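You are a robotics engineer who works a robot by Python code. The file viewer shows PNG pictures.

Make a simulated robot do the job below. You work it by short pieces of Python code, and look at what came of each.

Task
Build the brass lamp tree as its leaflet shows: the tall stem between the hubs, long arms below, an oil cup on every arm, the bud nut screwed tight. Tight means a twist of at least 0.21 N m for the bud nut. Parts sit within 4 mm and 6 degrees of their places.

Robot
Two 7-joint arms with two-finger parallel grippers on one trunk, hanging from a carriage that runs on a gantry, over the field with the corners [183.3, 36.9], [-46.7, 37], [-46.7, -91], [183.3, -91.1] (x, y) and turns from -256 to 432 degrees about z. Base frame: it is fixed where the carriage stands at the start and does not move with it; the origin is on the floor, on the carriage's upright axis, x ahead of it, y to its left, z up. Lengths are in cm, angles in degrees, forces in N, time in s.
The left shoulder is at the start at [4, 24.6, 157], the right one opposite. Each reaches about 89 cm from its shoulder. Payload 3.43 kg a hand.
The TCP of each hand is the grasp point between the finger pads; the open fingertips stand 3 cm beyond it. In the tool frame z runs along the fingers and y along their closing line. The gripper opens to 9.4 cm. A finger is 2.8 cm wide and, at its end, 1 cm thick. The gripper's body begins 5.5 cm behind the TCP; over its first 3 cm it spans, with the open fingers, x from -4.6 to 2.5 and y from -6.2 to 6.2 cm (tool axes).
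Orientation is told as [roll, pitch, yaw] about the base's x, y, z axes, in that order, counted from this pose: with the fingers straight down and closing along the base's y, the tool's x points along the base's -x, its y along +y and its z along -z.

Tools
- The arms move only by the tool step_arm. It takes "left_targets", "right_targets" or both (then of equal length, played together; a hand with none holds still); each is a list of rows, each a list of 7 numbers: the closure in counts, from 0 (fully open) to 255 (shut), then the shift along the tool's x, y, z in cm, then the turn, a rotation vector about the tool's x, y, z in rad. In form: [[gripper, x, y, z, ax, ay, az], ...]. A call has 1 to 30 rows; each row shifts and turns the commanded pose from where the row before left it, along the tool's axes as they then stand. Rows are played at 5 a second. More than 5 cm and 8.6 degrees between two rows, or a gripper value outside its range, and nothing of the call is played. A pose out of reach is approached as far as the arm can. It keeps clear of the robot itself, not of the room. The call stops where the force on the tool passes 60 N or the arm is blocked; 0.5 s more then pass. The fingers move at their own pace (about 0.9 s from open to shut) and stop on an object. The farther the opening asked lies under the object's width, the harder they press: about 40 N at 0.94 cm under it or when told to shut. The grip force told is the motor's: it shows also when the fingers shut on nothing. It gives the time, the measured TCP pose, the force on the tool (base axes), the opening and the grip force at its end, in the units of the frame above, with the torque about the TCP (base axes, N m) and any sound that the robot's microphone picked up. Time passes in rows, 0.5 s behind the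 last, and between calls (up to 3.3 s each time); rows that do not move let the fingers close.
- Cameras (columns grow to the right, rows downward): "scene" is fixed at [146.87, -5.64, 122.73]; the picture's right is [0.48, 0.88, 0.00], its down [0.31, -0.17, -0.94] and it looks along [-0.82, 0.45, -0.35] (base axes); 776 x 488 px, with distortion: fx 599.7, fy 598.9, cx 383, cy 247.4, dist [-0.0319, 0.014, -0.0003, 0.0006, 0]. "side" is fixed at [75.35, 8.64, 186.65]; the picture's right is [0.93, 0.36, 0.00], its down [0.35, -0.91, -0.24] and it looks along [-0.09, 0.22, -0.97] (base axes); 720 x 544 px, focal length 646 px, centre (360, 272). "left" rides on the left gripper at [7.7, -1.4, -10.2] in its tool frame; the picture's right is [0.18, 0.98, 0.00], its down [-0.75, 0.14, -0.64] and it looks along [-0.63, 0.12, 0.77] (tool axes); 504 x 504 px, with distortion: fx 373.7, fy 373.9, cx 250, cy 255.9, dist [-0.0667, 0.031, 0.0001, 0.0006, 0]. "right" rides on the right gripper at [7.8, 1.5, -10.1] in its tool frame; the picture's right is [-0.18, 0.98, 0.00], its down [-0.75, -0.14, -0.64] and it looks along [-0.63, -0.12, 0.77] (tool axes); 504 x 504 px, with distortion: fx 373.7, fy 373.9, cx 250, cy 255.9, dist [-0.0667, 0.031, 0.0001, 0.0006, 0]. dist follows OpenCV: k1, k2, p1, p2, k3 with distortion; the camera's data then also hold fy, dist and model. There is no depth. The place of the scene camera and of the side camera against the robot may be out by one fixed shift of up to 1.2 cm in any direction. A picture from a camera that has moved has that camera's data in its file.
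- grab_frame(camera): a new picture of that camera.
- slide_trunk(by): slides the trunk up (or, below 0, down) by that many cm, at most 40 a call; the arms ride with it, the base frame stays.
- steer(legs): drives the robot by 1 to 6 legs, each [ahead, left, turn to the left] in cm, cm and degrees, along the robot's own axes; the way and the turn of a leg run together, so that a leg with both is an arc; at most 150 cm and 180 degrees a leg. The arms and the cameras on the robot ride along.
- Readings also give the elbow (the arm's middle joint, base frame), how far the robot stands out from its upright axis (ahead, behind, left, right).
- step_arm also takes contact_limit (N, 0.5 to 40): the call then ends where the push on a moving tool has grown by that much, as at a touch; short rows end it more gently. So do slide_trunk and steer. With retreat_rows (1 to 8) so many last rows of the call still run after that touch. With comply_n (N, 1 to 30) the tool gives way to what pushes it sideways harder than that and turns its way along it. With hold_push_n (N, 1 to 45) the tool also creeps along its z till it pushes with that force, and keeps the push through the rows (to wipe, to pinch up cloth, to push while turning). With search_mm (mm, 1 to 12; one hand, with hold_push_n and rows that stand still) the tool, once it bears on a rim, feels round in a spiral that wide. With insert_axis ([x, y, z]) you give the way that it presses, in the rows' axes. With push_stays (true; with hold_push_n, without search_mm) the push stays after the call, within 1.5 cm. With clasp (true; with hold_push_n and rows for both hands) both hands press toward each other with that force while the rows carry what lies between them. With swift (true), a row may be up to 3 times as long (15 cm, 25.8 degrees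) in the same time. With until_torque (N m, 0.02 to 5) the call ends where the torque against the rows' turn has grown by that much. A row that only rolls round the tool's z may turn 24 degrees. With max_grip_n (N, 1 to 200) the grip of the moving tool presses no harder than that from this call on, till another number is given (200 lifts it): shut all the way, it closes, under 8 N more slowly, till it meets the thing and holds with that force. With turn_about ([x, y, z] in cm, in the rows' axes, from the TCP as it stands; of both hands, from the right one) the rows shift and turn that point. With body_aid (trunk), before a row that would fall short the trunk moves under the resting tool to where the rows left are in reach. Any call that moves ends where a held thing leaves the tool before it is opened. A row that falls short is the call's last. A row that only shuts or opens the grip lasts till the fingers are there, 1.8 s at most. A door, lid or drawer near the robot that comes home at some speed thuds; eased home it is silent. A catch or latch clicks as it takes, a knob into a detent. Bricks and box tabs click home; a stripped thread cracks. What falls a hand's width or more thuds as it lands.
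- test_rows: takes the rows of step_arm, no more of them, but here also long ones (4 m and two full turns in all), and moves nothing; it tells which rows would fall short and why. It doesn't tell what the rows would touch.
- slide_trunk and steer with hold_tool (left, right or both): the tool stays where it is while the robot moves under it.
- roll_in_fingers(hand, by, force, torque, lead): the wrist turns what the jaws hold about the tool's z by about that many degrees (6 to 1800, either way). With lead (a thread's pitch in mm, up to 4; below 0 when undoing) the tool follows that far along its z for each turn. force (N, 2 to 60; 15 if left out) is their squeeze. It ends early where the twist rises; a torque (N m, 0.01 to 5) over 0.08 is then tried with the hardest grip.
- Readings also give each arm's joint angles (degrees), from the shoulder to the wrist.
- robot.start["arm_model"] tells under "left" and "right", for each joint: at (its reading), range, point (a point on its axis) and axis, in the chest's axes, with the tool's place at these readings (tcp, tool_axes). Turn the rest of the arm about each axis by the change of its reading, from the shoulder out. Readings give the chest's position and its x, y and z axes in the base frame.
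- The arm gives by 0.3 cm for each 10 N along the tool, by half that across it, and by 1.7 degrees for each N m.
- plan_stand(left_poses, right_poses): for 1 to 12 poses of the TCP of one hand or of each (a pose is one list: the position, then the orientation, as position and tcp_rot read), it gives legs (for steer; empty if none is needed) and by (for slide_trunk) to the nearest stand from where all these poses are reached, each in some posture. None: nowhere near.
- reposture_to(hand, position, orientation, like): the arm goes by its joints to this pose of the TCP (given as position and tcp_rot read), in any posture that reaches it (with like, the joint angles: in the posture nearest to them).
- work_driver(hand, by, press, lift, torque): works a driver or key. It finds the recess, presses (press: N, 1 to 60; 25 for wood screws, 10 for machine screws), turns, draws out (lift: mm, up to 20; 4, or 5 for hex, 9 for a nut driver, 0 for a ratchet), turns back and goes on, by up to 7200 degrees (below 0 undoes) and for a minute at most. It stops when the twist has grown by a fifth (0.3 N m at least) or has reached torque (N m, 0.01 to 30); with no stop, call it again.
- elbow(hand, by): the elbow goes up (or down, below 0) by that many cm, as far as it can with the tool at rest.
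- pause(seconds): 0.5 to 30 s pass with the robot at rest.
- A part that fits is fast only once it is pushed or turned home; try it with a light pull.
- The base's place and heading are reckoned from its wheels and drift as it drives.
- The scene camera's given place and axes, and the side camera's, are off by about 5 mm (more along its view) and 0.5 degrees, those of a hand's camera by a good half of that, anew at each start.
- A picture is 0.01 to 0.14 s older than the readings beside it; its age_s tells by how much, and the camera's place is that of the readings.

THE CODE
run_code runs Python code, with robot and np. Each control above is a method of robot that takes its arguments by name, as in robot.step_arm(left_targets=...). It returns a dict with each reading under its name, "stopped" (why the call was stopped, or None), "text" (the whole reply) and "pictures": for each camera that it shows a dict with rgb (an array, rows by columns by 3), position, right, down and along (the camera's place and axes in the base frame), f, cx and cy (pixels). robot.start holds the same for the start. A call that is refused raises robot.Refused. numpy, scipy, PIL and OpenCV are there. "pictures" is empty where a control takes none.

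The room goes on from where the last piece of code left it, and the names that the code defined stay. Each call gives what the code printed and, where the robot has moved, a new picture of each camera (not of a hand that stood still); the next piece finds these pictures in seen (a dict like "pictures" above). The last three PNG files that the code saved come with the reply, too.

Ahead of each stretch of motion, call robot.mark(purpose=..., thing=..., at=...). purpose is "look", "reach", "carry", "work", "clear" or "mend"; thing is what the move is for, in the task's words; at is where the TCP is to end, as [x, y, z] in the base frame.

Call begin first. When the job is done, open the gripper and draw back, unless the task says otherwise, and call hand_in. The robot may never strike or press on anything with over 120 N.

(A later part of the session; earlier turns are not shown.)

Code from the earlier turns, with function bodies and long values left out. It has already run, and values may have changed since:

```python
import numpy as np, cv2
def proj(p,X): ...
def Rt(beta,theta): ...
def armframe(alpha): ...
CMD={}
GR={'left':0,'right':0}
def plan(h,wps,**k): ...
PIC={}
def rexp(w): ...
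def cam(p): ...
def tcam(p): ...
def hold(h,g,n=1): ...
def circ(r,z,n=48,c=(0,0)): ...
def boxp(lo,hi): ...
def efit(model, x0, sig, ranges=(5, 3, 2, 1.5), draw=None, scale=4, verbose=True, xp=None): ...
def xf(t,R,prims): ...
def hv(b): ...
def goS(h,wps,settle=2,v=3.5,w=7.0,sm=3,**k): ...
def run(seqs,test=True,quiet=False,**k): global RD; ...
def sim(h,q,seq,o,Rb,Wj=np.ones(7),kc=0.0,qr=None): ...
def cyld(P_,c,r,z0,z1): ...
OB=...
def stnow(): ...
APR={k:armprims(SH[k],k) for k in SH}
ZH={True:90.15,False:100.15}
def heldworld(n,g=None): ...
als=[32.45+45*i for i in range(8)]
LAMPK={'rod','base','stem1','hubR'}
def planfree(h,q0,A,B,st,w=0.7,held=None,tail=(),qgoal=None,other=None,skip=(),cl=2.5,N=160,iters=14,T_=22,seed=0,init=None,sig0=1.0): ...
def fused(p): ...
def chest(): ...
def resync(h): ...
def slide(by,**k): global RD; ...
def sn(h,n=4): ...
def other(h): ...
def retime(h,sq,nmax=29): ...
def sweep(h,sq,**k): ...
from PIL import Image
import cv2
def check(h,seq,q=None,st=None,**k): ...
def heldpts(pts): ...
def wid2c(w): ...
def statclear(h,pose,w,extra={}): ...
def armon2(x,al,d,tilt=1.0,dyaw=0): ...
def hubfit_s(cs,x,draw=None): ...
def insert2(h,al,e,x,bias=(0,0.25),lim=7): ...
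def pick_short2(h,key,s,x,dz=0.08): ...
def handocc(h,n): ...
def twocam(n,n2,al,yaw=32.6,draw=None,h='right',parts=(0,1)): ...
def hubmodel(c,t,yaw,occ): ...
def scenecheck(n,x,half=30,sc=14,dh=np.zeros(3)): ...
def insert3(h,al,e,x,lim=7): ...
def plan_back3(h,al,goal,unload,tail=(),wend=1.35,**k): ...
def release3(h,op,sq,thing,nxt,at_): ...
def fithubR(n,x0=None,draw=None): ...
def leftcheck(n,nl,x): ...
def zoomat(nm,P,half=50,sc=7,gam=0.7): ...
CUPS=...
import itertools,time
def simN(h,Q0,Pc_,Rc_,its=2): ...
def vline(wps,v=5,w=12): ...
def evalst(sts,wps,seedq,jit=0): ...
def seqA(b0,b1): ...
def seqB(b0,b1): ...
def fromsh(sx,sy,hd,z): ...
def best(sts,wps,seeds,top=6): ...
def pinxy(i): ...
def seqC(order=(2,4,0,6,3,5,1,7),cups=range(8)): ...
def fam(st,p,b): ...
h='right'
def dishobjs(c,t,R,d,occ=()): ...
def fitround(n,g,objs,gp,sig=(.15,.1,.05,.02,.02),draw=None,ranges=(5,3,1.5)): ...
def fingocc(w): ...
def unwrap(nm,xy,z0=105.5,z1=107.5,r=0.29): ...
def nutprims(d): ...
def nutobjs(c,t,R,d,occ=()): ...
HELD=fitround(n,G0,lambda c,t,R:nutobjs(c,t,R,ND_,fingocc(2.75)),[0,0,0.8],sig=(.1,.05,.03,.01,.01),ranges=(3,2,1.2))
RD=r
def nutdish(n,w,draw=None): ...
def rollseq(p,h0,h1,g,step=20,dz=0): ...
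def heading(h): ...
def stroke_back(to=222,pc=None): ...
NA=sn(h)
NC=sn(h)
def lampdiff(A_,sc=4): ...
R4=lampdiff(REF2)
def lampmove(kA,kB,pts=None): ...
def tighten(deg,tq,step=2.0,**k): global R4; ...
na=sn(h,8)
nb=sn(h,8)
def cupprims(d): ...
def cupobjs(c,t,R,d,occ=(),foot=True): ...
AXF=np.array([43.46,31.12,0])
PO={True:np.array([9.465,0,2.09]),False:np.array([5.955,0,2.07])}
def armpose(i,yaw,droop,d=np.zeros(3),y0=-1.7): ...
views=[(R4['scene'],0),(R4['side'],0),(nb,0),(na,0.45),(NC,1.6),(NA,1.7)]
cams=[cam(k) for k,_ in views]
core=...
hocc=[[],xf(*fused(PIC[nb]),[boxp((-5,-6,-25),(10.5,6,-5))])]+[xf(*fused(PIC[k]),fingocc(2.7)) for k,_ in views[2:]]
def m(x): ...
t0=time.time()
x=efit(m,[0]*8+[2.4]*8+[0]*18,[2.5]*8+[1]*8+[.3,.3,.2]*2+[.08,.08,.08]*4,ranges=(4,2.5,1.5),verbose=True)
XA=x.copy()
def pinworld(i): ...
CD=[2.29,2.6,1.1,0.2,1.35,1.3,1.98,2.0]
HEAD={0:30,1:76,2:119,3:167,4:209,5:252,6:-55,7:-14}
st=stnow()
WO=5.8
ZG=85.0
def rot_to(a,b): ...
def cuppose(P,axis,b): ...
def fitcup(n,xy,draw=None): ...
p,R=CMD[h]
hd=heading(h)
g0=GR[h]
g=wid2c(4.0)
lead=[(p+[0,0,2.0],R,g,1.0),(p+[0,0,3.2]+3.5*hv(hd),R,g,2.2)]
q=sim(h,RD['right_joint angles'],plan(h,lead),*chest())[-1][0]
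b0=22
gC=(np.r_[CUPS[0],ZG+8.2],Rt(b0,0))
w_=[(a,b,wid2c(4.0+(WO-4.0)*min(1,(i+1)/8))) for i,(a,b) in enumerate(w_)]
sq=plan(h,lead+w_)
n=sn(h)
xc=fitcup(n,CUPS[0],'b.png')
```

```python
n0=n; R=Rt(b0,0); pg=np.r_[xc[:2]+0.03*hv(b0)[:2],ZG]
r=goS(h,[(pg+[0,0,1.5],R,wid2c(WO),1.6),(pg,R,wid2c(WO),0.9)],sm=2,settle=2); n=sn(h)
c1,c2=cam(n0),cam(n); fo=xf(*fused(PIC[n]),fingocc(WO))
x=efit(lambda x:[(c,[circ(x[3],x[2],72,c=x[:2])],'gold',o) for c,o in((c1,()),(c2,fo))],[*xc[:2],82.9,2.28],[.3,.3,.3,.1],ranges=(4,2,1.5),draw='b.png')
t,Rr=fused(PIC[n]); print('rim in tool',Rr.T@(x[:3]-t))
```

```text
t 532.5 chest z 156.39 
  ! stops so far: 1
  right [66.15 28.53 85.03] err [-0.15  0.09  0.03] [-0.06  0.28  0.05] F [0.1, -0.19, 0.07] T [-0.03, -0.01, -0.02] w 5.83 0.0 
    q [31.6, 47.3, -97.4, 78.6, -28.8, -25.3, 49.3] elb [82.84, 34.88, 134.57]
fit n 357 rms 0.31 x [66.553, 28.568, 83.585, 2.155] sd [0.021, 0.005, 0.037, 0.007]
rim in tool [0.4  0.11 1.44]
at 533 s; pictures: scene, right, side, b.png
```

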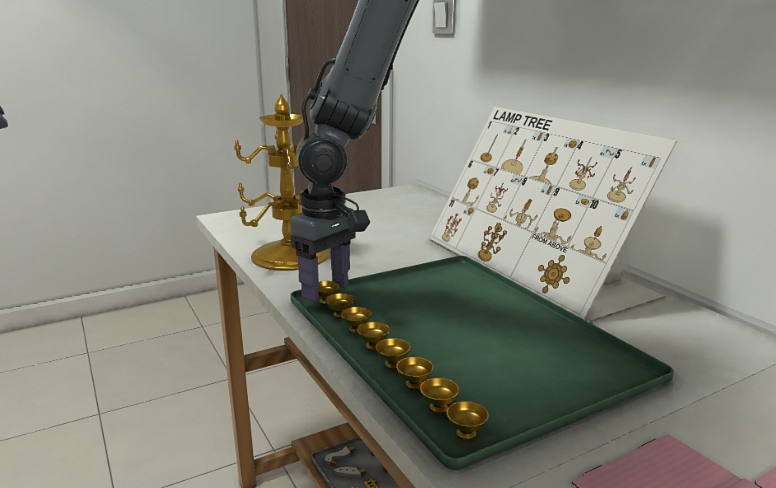

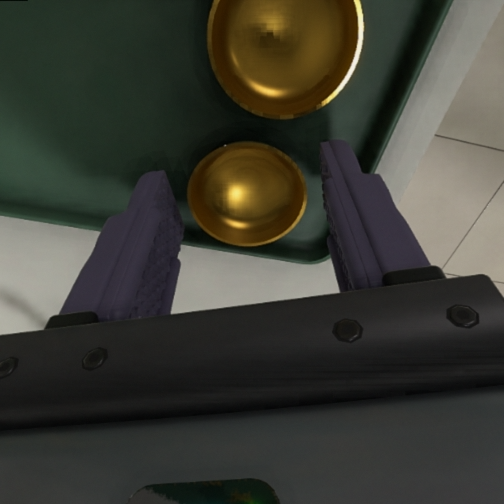

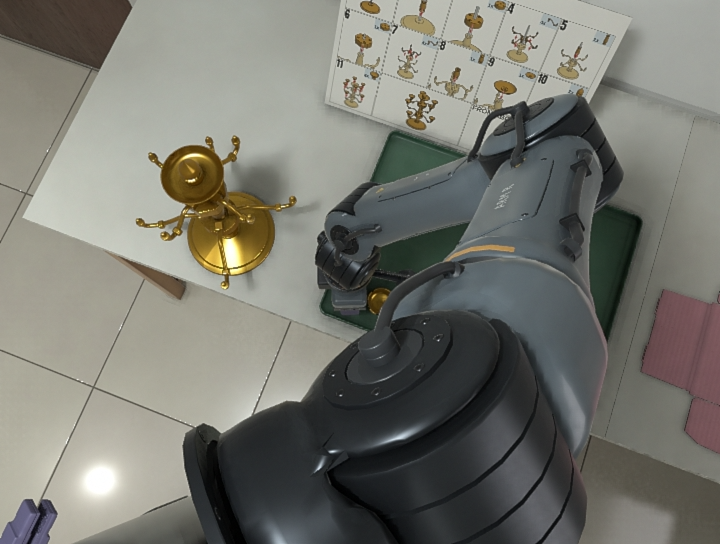

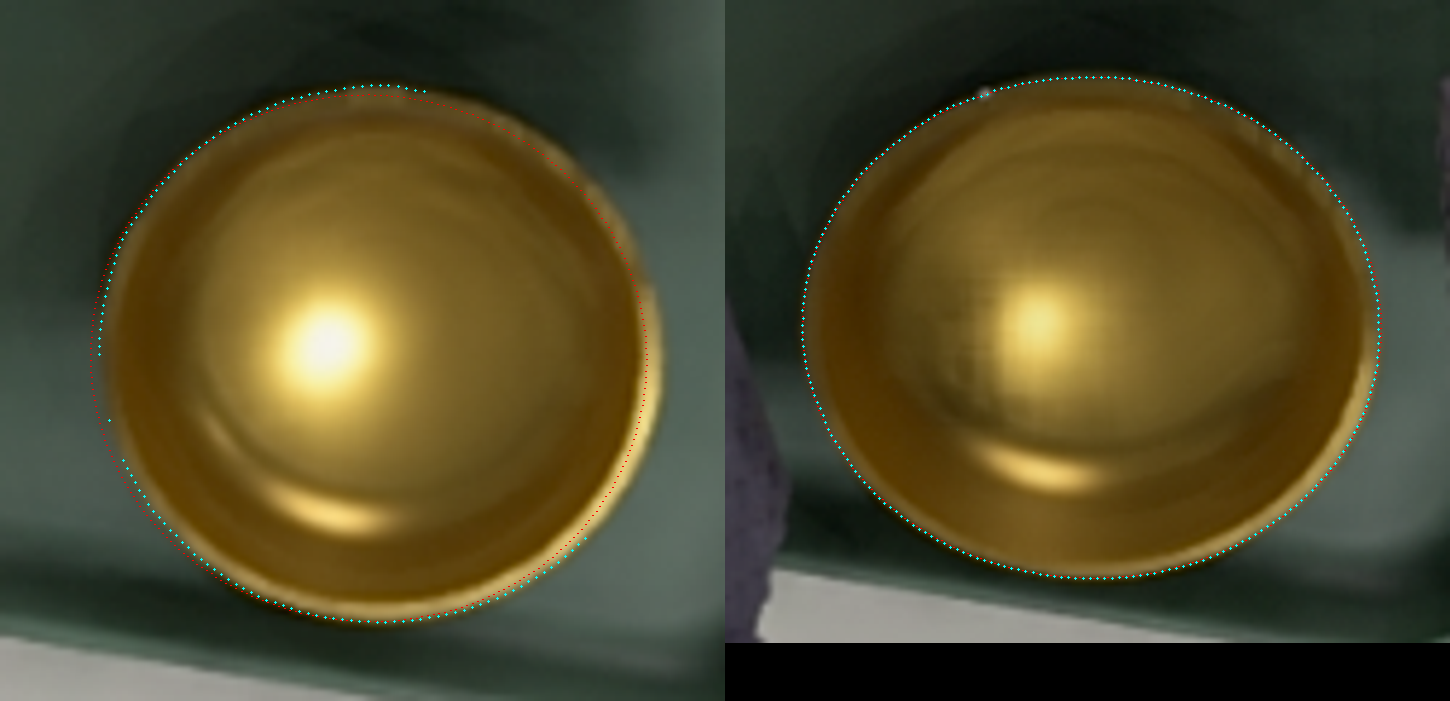

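```python
CD[0]=2.28
def cupintool(n,w,draw=None):
    c=tcam(n); Rr=fused(PIC[n])[1]; z=fused(PIC[n])[0][2]-80.32
    return efit(lambda x:cupobjs(c,x,Rr.T,CD,fingocc(w),foot=False),[0,0,z],[.3,.3,.05],ranges=(6,3,1.5),draw=draw),Rr.T
def gripcup(n):
    global HELD
    t,Rc=cupintool(n,WO); p,R=CMD[h]; d=R@np.array([t[0] if abs(t[0])>0.15 else 0,t[1] if abs(t[1])>0.04 else 0,0])
    r=run({h:([(p+d,R,GR[h])] if d.any() else [])+[(p+d,R,255)]}) if not d.any() else run({h:[(p+d,R,GR[h])]+[(p+d,R,255)]*5})
    n=sn(h); t,Rc=cupintool(n,4.5)
    HELD=fitround(n,(t,Rc),lambda c,t,R:cupobjs(c,t,R,CD,fingocc(4.5),foot=False),[0,0,2.6],sig=(.1,.05,.03,.02,.02),ranges=(3,1.5),draw='b.png')
    print('held',HELD[0],'axis',HELD[1][:,2],'world',heldworld(n)[0],heldworld(n)[1][:,2]); return n
n=gripcup(n); OB.pop('cup0',None)
```

```text
fit n 236 rms 0.15 x [0.014, 0.034, 4.715] sd [0.005, 0.003, 0.01]
t 533.9 chest z 156.39 
  ! stops so far: 1
  right [66.18 28.55 85.06] err [-0.01  0.05  0.04] [0.04 0.12 0.02] F [-0.06, -0.06, 0.16] T [-0.02, 0.01, 0.0] w 4.4 39.9 
    q [31.6, 47.4, -97.4, 78.7, -28.8, -25.4, 49.3] elb [82.84, 34.88, 134.57]
fit n 173 rms 0.13 x [0.021, -0.009, 4.722] sd [0.006, 0.004, 0.012]
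fit n 173 rms 0.11 x [-0.012, -0.003, 0.022, -0.005, 0.004] sd [0.011, 0.004, 0.021, 0.004, 0.004]
held [-0.01 -0.    4.74] axis [ 0. -0. -1.] world [66.15 28.56 80.31] [0. 0. 1.]
at 534 s; pictures: scene, right, side, b.png
```

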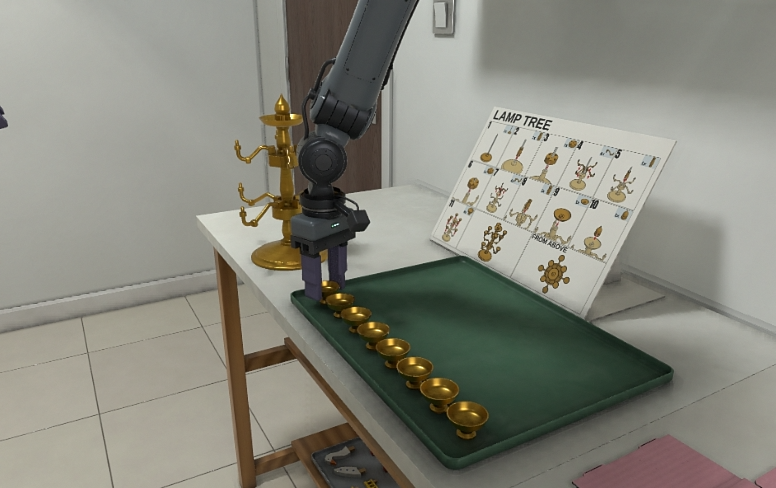

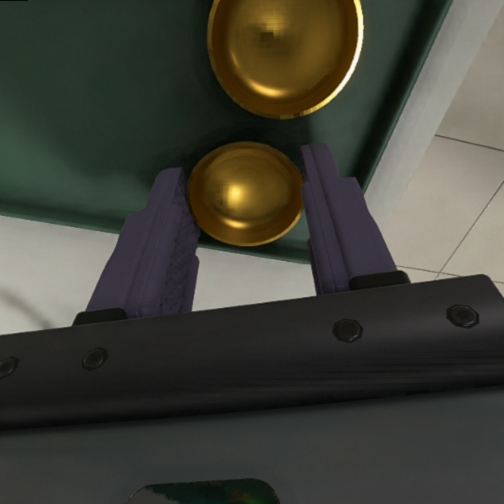

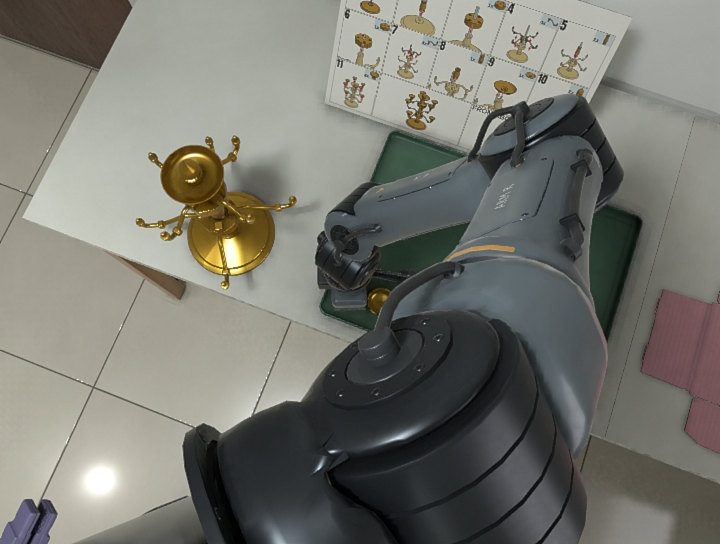

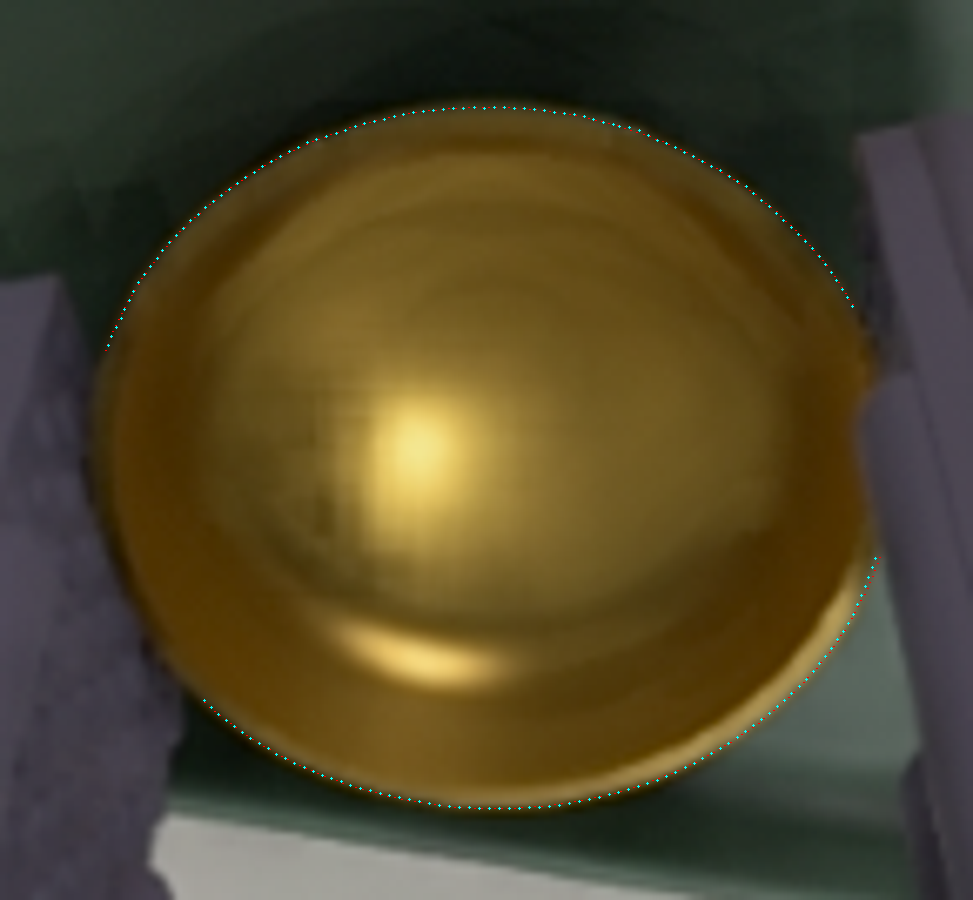

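```python
DZ=0.12
def pinest(i): P,Rp=pinworld(i); return P+[0,0,DZ],Rp[:,2]
QG={0:[66,48,-111,89,-51,-15],1:[84,41,-116,87,-59,-3],2:[70,19,-115,46,-54,6],3:[85,21,-121,76,-57,4],4:[70,10,-116,60,-55,-3],5:[85,24,-119,100,-58,-9],6:[62,34,-109,97,-57,-27],7:[84,44,-120,110,-58,-15]}
def plancarry(i,b,via=None,seed=0,cl=3.5,sig0=.5,iters=14):
    hp=heldpts([(0,0,1.2,1.2)]*4+[(1.4*np.cos(a),1.4*np.sin(a),2.0,0.95) for a in np.arange(6)*np.pi/3 for _ in range(4)])
    P,ax=pinest(i); p,R=CMD[h]; lead=[(p+[0,0,4.0],R,255,2.0)]; q=sim(h,RD['right_joint angles'],plan(h,lead),*chest())[-1][0]
    goal=cuppose(P+4.1*ax,ax,b); pre=(goal[0]+0.8*ax,goal[1]); tail=[cuppose(P+d*ax,ax,b) for d in(4.1,2,0)]
    qg=np.r_[QG[i],np.clip(95-0.93*b,-160,160)]
    w_=planfree(h,q,lead[-1][:2],pre,stnow(),w=4.5,held=hp,tail=tail,cl=cl,iters=iters,sig0=sig0,qgoal=qg,other=other(h),seed=seed)
    sq=retime(h,plan(h,lead+w_+[(*goal,255,0.8)]),28); check(h,sq,w=4.5,held=hp); return sq
def fitpin(n,i,draw='b.png'):
    c=cam(n); long=i%2==0; P,_=pinest(i); Rp=pinworld(i)[1]; t,Rr=fused(PIC[n])
    occ=xf(t,Rr,fingocc(4.5))+xf(*heldworld(n),cupprims(np.array(CD)+[0.06,0,0,0,0,0,0,0])); pr=[q-PO[long] for q in APR[long][-7:]]
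    def m(x):
        T=P+Rp@x[:3]; R2=Rp@rexp([0,0,x[3]]); Q=xf(T,R2,pr)
        return [(c,Q,'gold',occ)]
    x=efit(m,[0,0,0,0],[.3,.3,.05,.02],ranges=(7,4,2,1.5),draw=draw,scale=8); return P+Rp@x[:3],Rp[:,2]
i=0; b=HEAD[0]; sq=plancarry(i,b)
robot.mark(purpose='carry',thing='first oil cup',at=cuppose(*pinest(i),b)[0].tolist())
r=run({h:sq+sq[-1:]*2}); n=sn(h); P,ax=fitpin(n,i); print(P,pinest(i)[0],heldworld(n)[0]-4.1*ax-P)
```

```text
plan cost 13.2 clear 3.0 margin 26 [[65, 30, 91], [63, 32, 93], [62, 34, 96], [60, 35, 98], [57, 37, 100]]
 rows 11 min margin 27 (j5 row 9) max err 0.00 end q [ 52.  51. -89.  88. -57. -21.  52.] elbow [ 79.  40. 142.] max dq 5
   near: held-tray 0.6@0, held-cup1 0.9@0, held-table 1.0@0, fing-cup1 1.4@0, fing-tray 2.4@0, fing-table 2.7@0, held-A32 2.8@10, box-dishL 3.4@10, fing-A32 3.8@6
   shelf 12.8@8 elbow [ 80.  40. 142.] min j2 48
t 536.6 chest z 156.34 
  ! stops so far: 1
  right [ 53.85  36.86 101.01] err [-0.07 -0.16  0.11] [ 0.3  -0.12  0.11] F [-0.38, 0.21, -0.6] T [-0.01, 0.03, 0.03] w 4.4 39.9 
    q [51.4, 51.3, -88.2, 88.6, -57.8, -21.7, 52.5] elb [79.39, 39.37, 141.81]
fit n 38 rms 0.31 x [0.048, 0.101, -0.008, 0.001] sd [0.018, 0.012, 0.05, 0.02]
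[53.65 37.02 92.05] [53.66 36.91 92.06] [-0.05 -0.25  0.12]
at 537 s; pictures: scene, right, side, b.png
```

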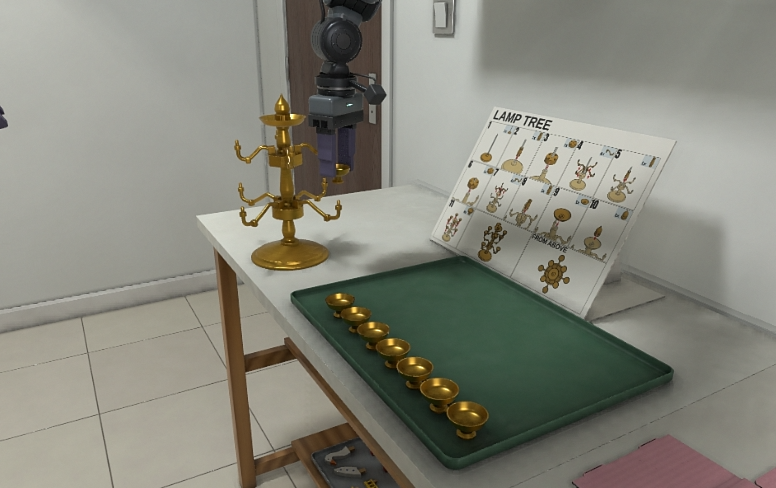

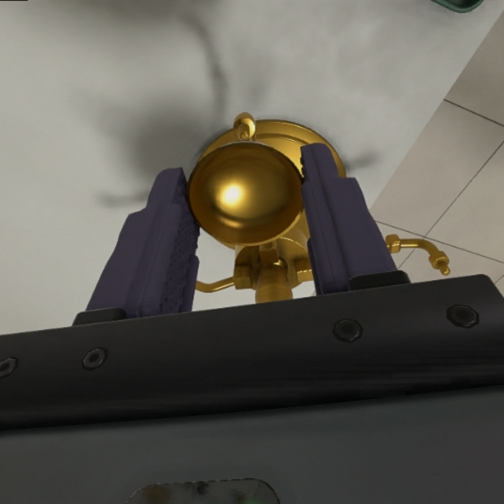

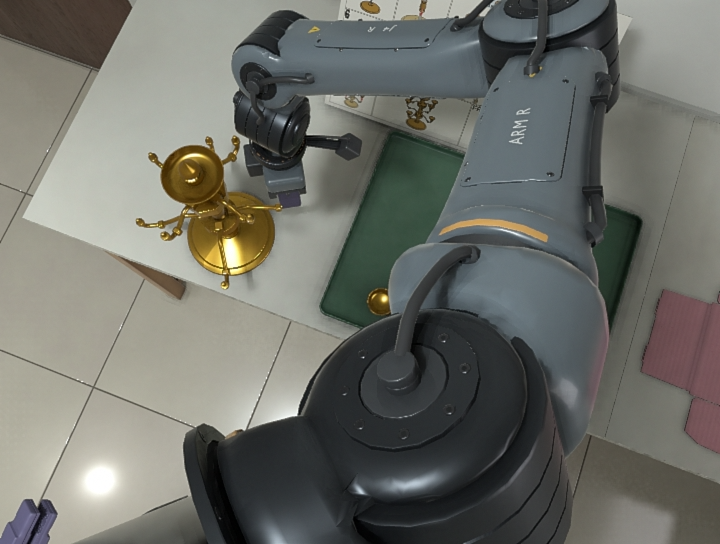

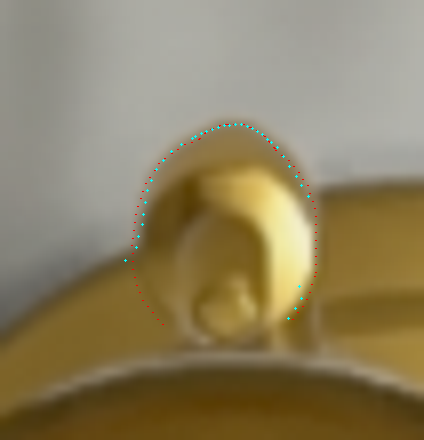

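```python
def showpin(n,P,ax,half=22,sc=16,fn='a.png'):
    c=cam(n); im,uv0=zoomat(n,P+0.3*ax,half,sc,0.8); im2=im.copy(); Rp=rot_to(np.array([0,0,1.]),ax)
    for q,col in((circ(0.6,0),(255,0,0)),(circ(0.3,0),(0,255,0)),(circ(0.22,0.98),(0,255,255))):
        uv=((proj(c,q@Rp.T+P)-uv0+0.5)*sc).astype(np.int32); cv2.polylines(im2,[uv],True,col,1)
    Image.fromarray(np.hstack([im,im2])).save(fn); return uv0
uv0=showpin(n,P,ax)
H2=fitround(n,HELD,lambda c,t,R:cupobjs(c,t,R,CD,fingocc(4.5),foot=False),[0,0,2.6],sig=(.05,.03,.05,.03,.02),ranges=(2,1.2)); print(H2[0]-HELD[0])
```

```text
fit n 64 rms 0.24 x [-0.028, 0.014, 0.029, 0.004, -0.003] sd [0.025, 0.019, 0.037, 0.011, 0.015]
[-0.02  0.01  0.03]
at 537 s; pictures: a.png
```

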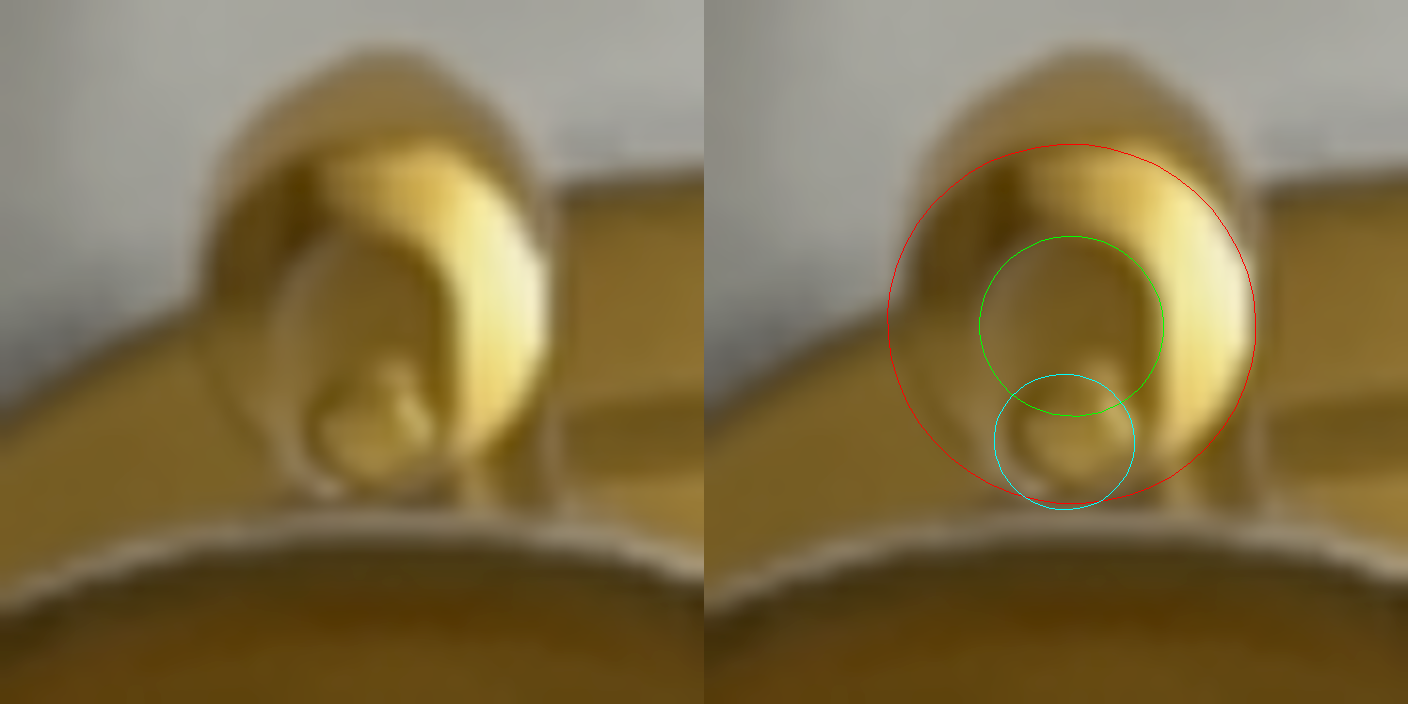

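```python
def approach(P,ax,b):
    resync(h); r=goS(h,[(*cuppose(P+2.2*ax,ax,b),255,1.1),(*cuppose(P+1.35*ax,ax,b),255,0.6)],sm=2,settle=2,quiet=True)
    n=sn(h,2); e=heldworld(n)[0]-P-1.35*ax; print('hover error',e); return e
def seatcup(P,ax,b,lim=3.5):
    resync(h); r=goS(h,[(*cuppose(P+1.15*ax,ax,b),255,0.12),(*cuppose(P+0.7*ax,ax,b),255,0.15),(*cuppose(P+0.25*ax,ax,b),255,0.22),(*cuppose(P-0.25*ax,ax,b),255,0.12)],sm=1,settle=1,contact_limit=lim)
    n=sn(h); t,Rr=heldworld(n); print('foot - collar',t-P,'along',round((t-P)@ax,2)); return r,n
def sideview(P,fn='a.png',cams=('scene','left','side')):
    ims=[]
    for k in cams:
        nm=sn(k,6); ims.append(zoomat(nm,P+[0,0,1.0],24,11)[0])
    Image.fromarray(np.hstack(ims)).save(fn)
e=approach(P,ax,b); r,n=seatcup(P,ax,b); sideview(P)
```

```text
hover error [ 0.03 -0.07 -0.01]
t 540.7 chest z 156.26 
  ! stops so far: 1
  right [53.71 37.15 96.53] err [-0.07  0.08 -0.  ] [0.07 0.04 0.21] F [0.1, -0.7, 1.8] T [-0.04, 0.03, 0.03] w 4.4 39.6 
    q [49.5, 47.2, -91.3, 80.2, -51.5, -19.6, 48.1] elb [77.89, 38.61, 139.68]
foot - collar [-0.08  0.08 -0.25] along -0.25
at 541 s; pictures: scene, right, side, a.png
```

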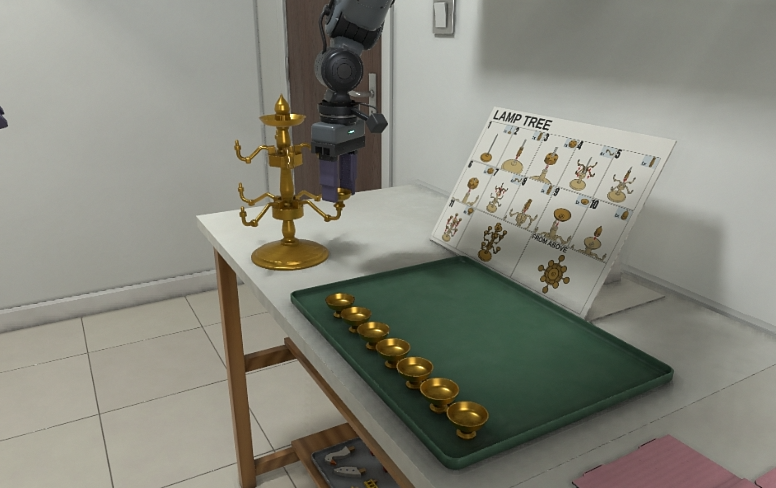

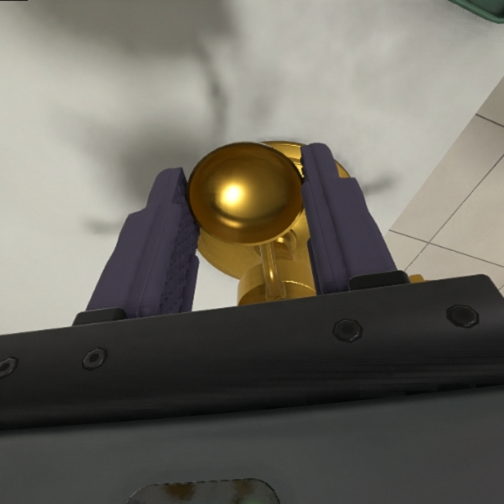

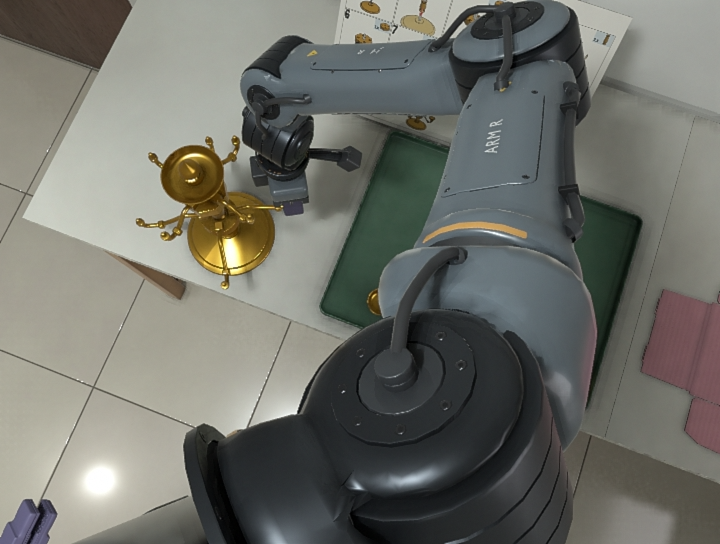

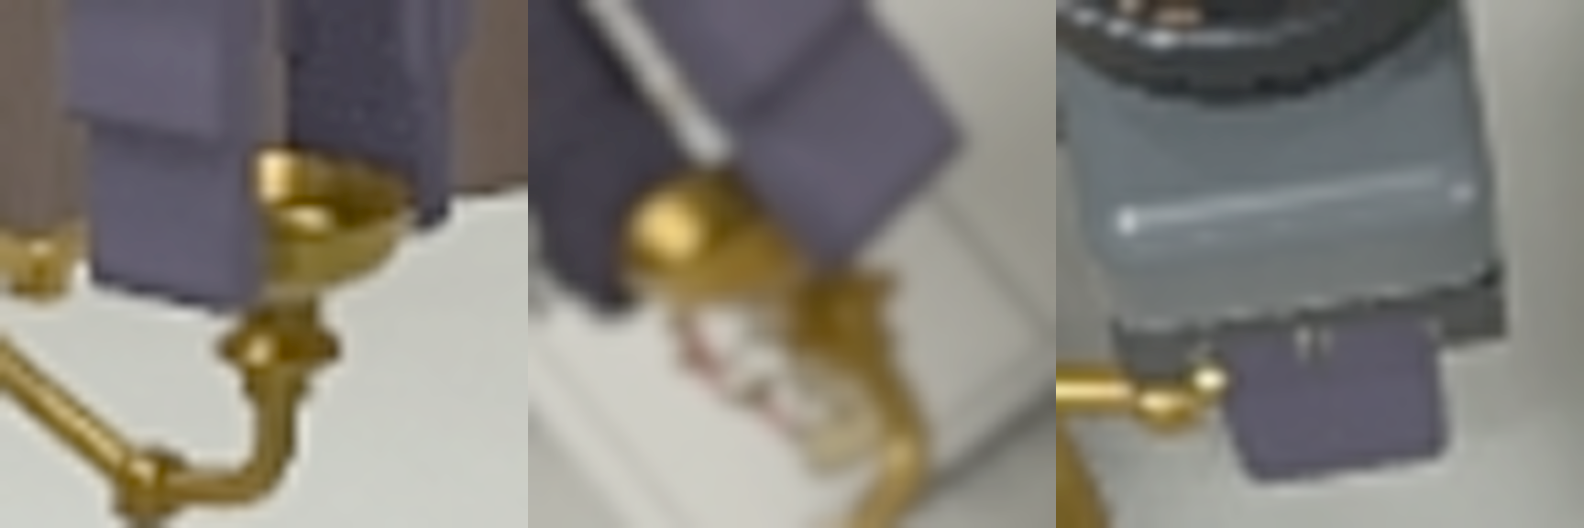

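```python
ORD=['first','second','third','fourth','fifth','sixth','seventh','eighth']; SEAT={}
def mkcup(P):
    return lambda P_:np.minimum(cyld(P_,P,2.3,P[2]+1.4,P[2]+2.65),cyld(P_,P,1.2,P[2],P[2]+1.5))
def planleave(i,c,b0,qg=None,cl=3.5,sig0=.5,iters=14,seed=0):
    resync(h); t,Rr=heldworld(sn(h,1)); SEAT[i]=t; OB['C%d'%i]=mkcup(t.copy()); LAMPK.add('C%d'%i)
    p,R=CMD[h]; g=wid2c(WO); g0=GR[h]; GR[h]=g; lead=[(p-2.4*R[:,2],R,g,1.2)]
    q=sim(h,RD['right_joint angles'],plan(h,lead),*chest())[-1][0]
    goal=(np.r_[CUPS[c],ZG+3.8],Rt(b0,0)); pre=(goal[0]+[0,0,1.2],goal[1])
    if qg is None: f=c/7; qg=np.r_[np.array([35,47,-108,82,-22,-20])*(1-f)+np.array([8,68,-118,74,18,-5])*f,np.clip(66-b0,-160,160)]
    w_=planfree(h,q,lead[-1][:2],pre,stnow(),w=WO,tail=[goal,(np.r_[CUPS[c],ZG],goal[1])],cl=cl,iters=iters,sig0=sig0,qgoal=qg,other=other(h),seed=seed)
    sq=retime(h,plan(h,lead+w_+[(*goal,g,1.2)]),28); check(h,sq); GR[h]=g0; return sq
def leave(sq,k,c):
    robot.mark(purpose='clear',thing=ORD[k]+' oil cup',at=sq[2][0].tolist())
    run({h:hold(h,wid2c(WO),1)},quiet=True); print('open',RD['right_grip_width'],RD['right_ft_force'])
    robot.mark(purpose='reach',thing=ORD[k+1]+' oil cup',at=[*CUPS[c],ZG])
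    return run({h:sq+sq[-1:]*2})
def pickcup(c,b0):
    resync(h); n=sn(h); t,Rc=cupintool(n,WO); p,R=fused(PIC[n]); w=p+R@t; print('cup at',w); assert np.linalg.norm(w[:2]-CUPS[c])<0.8
    R=Rt(b0,0); pg=np.r_[w[:2],ZG]
    r=goS(h,[(pg+[0,0,1.5],R,wid2c(WO),1.6),(pg,R,wid2c(WO),0.9)],sm=2,settle=2,quiet=True); assert not r['stopped']
    n=gripcup(sn(h)); OB.pop('cup%d'%c,None); assert 4.2<RD['right_grip_width']<4.7; return n
b0=-25; sq=planleave(0,1,b0); r=leave(sq,0,1); sideview(SEAT[0])
```

```text
plan cost 18.5 clear 1.8 margin 29 [[57, 38, 101], [61, 37, 100], [64, 34, 96], [67, 32, 94], [70, 30, 92]]
 rows 14 min margin 30 (j5 row 3) max err 0.00 end q [ 25.  59. -91.  91. -28. -29.  93.] elbow [ 89.  36. 138.] max dq 5
   near: fing-C0 0.6@0, fing-A32 2.2@0, fing-cup1 3.1@13, body-A347 3.1@0, fing-cup2 3.3@13, box-dishL 3.4@0, box-A347 3.6@0, body-A77 3.7@0
   shelf 12.8@4 elbow [ 84.  40. 143.] min j2 48
open 5.87 [0.5, -0.6, -0.1]
t 544.8 chest z 156.24 
  ! stops so far: 1
  right [71.71 28.29 88.88] err [ 0.07 -0.21  0.08] [-0.19 -0.15 -0.14] F [0.01, 0.2, -0.15] T [0.0, 0.02, 0.01] w 5.87 0.1 
    q [24.3, 58.8, -89.8, 91.7, -28.7, -29.5, 92.6] elb [89.12, 35.61, 137.9]
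at 545 s; pictures: scene, right, side, a.png
```

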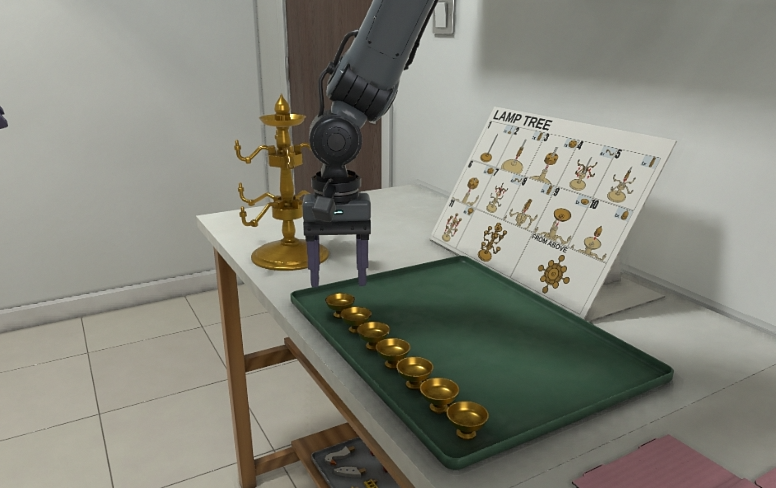

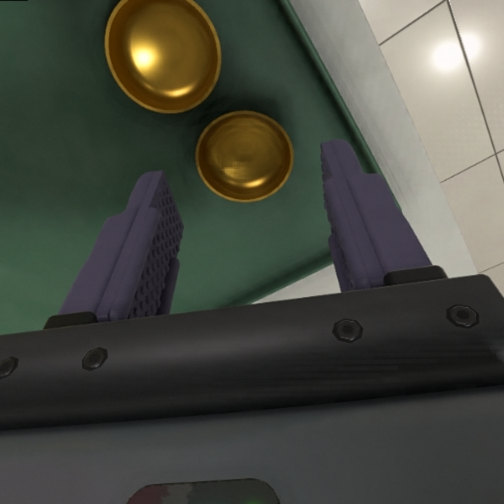

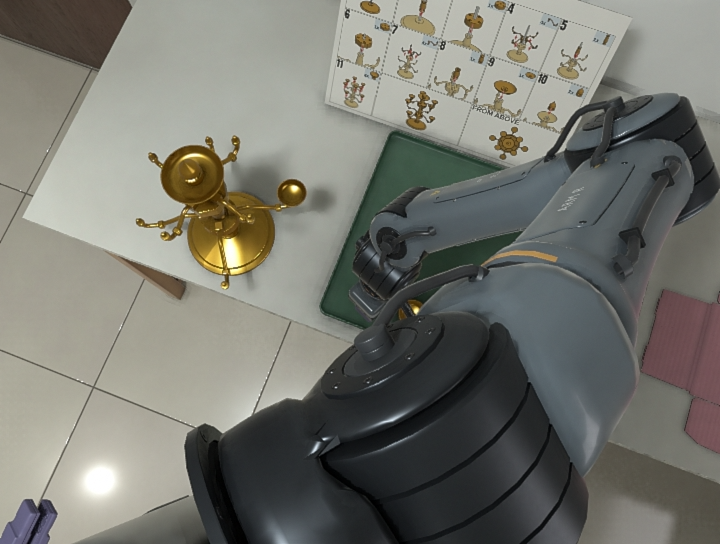

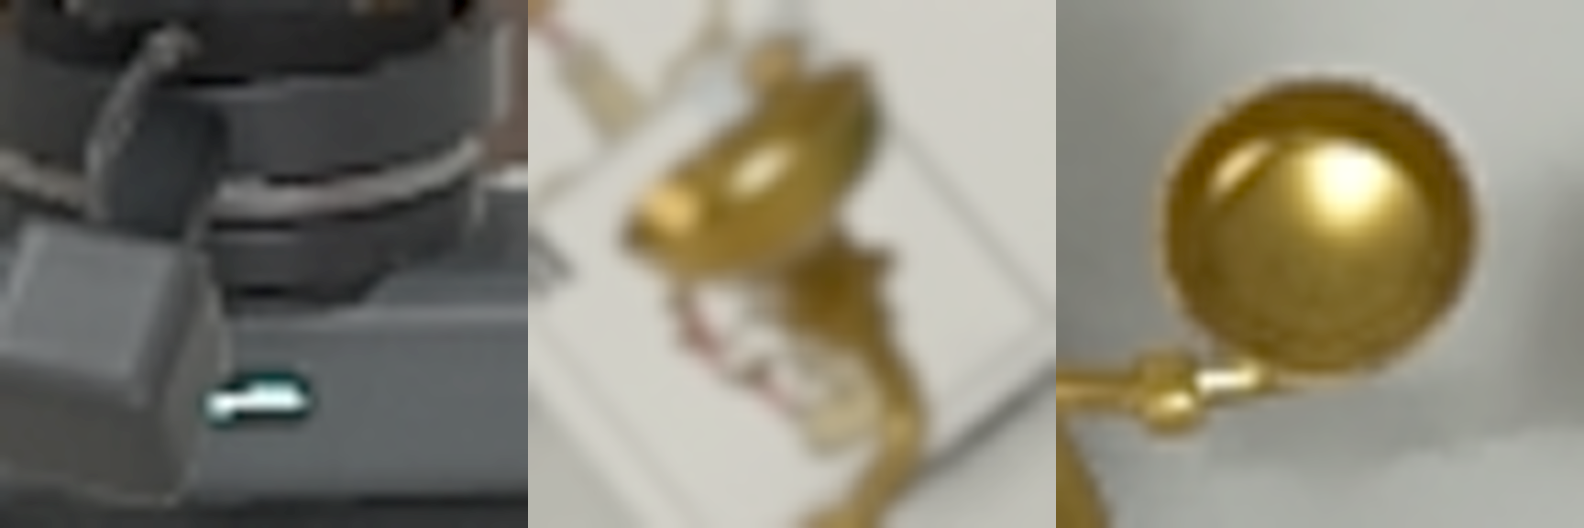

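```python
n=pickcup(1,b0); i=6; b=-46
print(statclear(h,cuppose(*pinest(i),b),WO)); sq=plancarry(i,b)
```

```text
fit n 199 rms 0.07 x [-0.18, -0.164, 8.558] sd [0.007, 0.003, 0.015]
cup at [71.64 28.49 80.32]
fit n 238 rms 0.09 x [0.081, 0.009, 4.682] sd [0.005, 0.002, 0.009]
t 547.6 chest z 156.36 
  ! stops so far: 1
  right [71.54 28.67 85.02] err [-0.    0.12  0.01] [ 0.2   0.18 -0.11] F [0.07, 0.01, 0.2] T [0.02, -0.01, -0.03] w 4.42 39.6 
    q [23.8, 53.3, -92.0, 82.1, -24.6, -26.1, 90.3] elb [87.51, 34.38, 135.72]
fit n 170 rms 0.09 x [0.137, -0.019, 4.732] sd [0.006, 0.003, 0.011]
fit n 171 rms 0.09 x [0.003, 0.001, -0.007, 0.001, -0.003] sd [0.011, 0.004, 0.021, 0.004, 0.004]
held [ 0.15 -0.02  4.73] axis [-0.01  0.   -1.  ] world [71.67 28.63 80.29] [-0. -0.  1.]
fing-A302 2.2, body-A347 2.7, box-A257 3.0, box-dishL 3.1
 plan cost 23.6 clear 3.1 margin 12 [[69, 28, 92], [66, 27, 95], [62, 25, 98], [58, 23, 100], [53, 22, 101]]
 rows 13 min margin 13 (j5 row 11) max err 0.00 end q [ 42.  36. -81.  97. -70. -42. 149.] elbow [ 74.  35. 135.] max dq 8
   near: held-tray 0.6@0, held-cup2 0.8@0, held-table 1.0@0, fing-cup2 1.4@0, fing-tray 2.4@0, held-A302 2.7@12, fing-table 2.7@0, box-dishL 3.2@12
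   shelf 15.2@6 elbow [ 86.  37. 139.] min j2 36
at 548 s; pictures: scene, right, side, b.png
```

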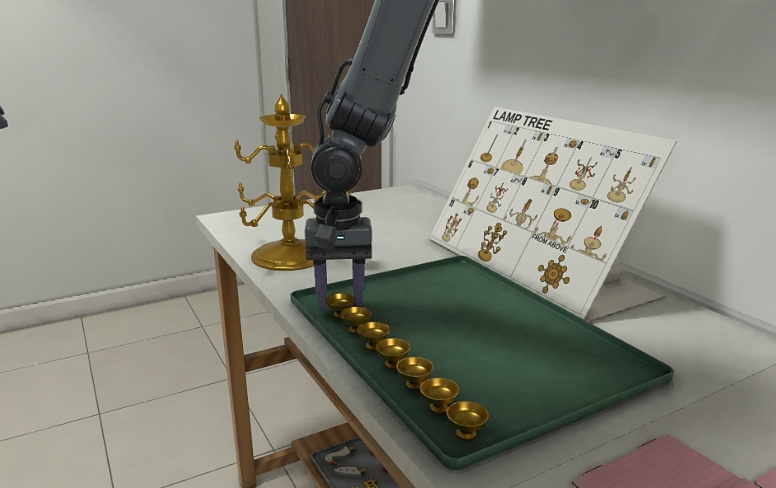

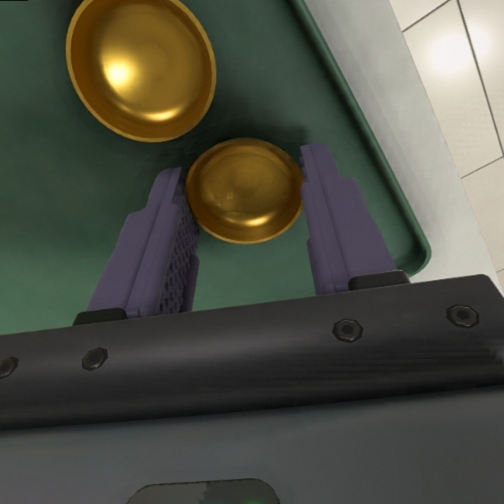

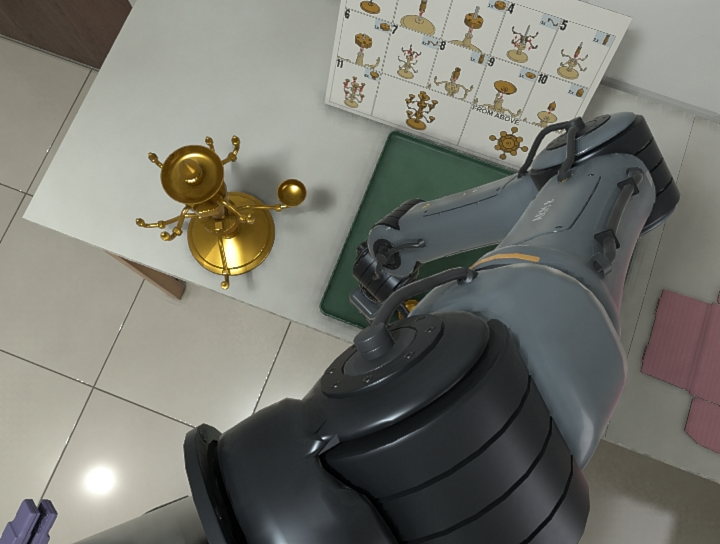

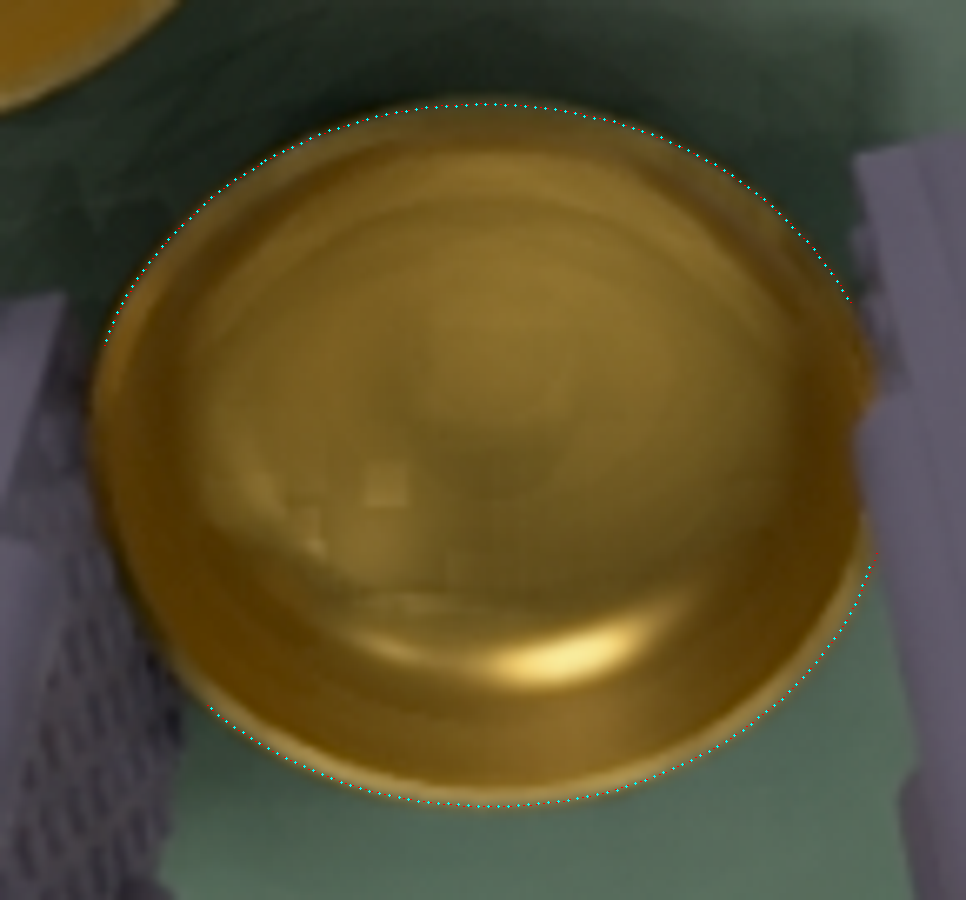

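```python
def carry(sq,i,b,k):
    robot.mark(purpose='carry',thing=ORD[k]+' oil cup',at=cuppose(*pinest(i),b)[0].tolist())
    r=run({h:sq+sq[-1:]*2}); assert not r['stopped']; n=sn(h); P,ax=fitpin(n,i,None); print(P,pinest(i)[0],heldworld(n)[0]-4.1*ax-P); showpin(n,P,ax); return n,P,ax
n,P,ax=carry(sq,i,b,1)
```

```text
t 550.7 chest z 156.19 
  ! stops so far: 1
  right [ 49.41  20.74 100.82] err [ 0.02 -0.03 -0.02] [ 0.22 -0.01  0.15] F [-0.5, -0.16, -0.33] T [0.01, 0.02, 0.01] w 4.42 40.4 
    q [41.0, 35.7, -79.7, 97.2, -70.9, -42.7, 148.7] elb [74.19, 34.36, 134.43]
fit n 39 rms 0.30 x [0.018, -0.07, -0.004, 0.0] sd [0.019, 0.01, 0.05, 0.02]
[49.28 20.91 92.02] [49.33 20.96 92.02] [ 0.07  0.04 -0.02]
at 551 s; pictures: scene, right, side, a.png
```

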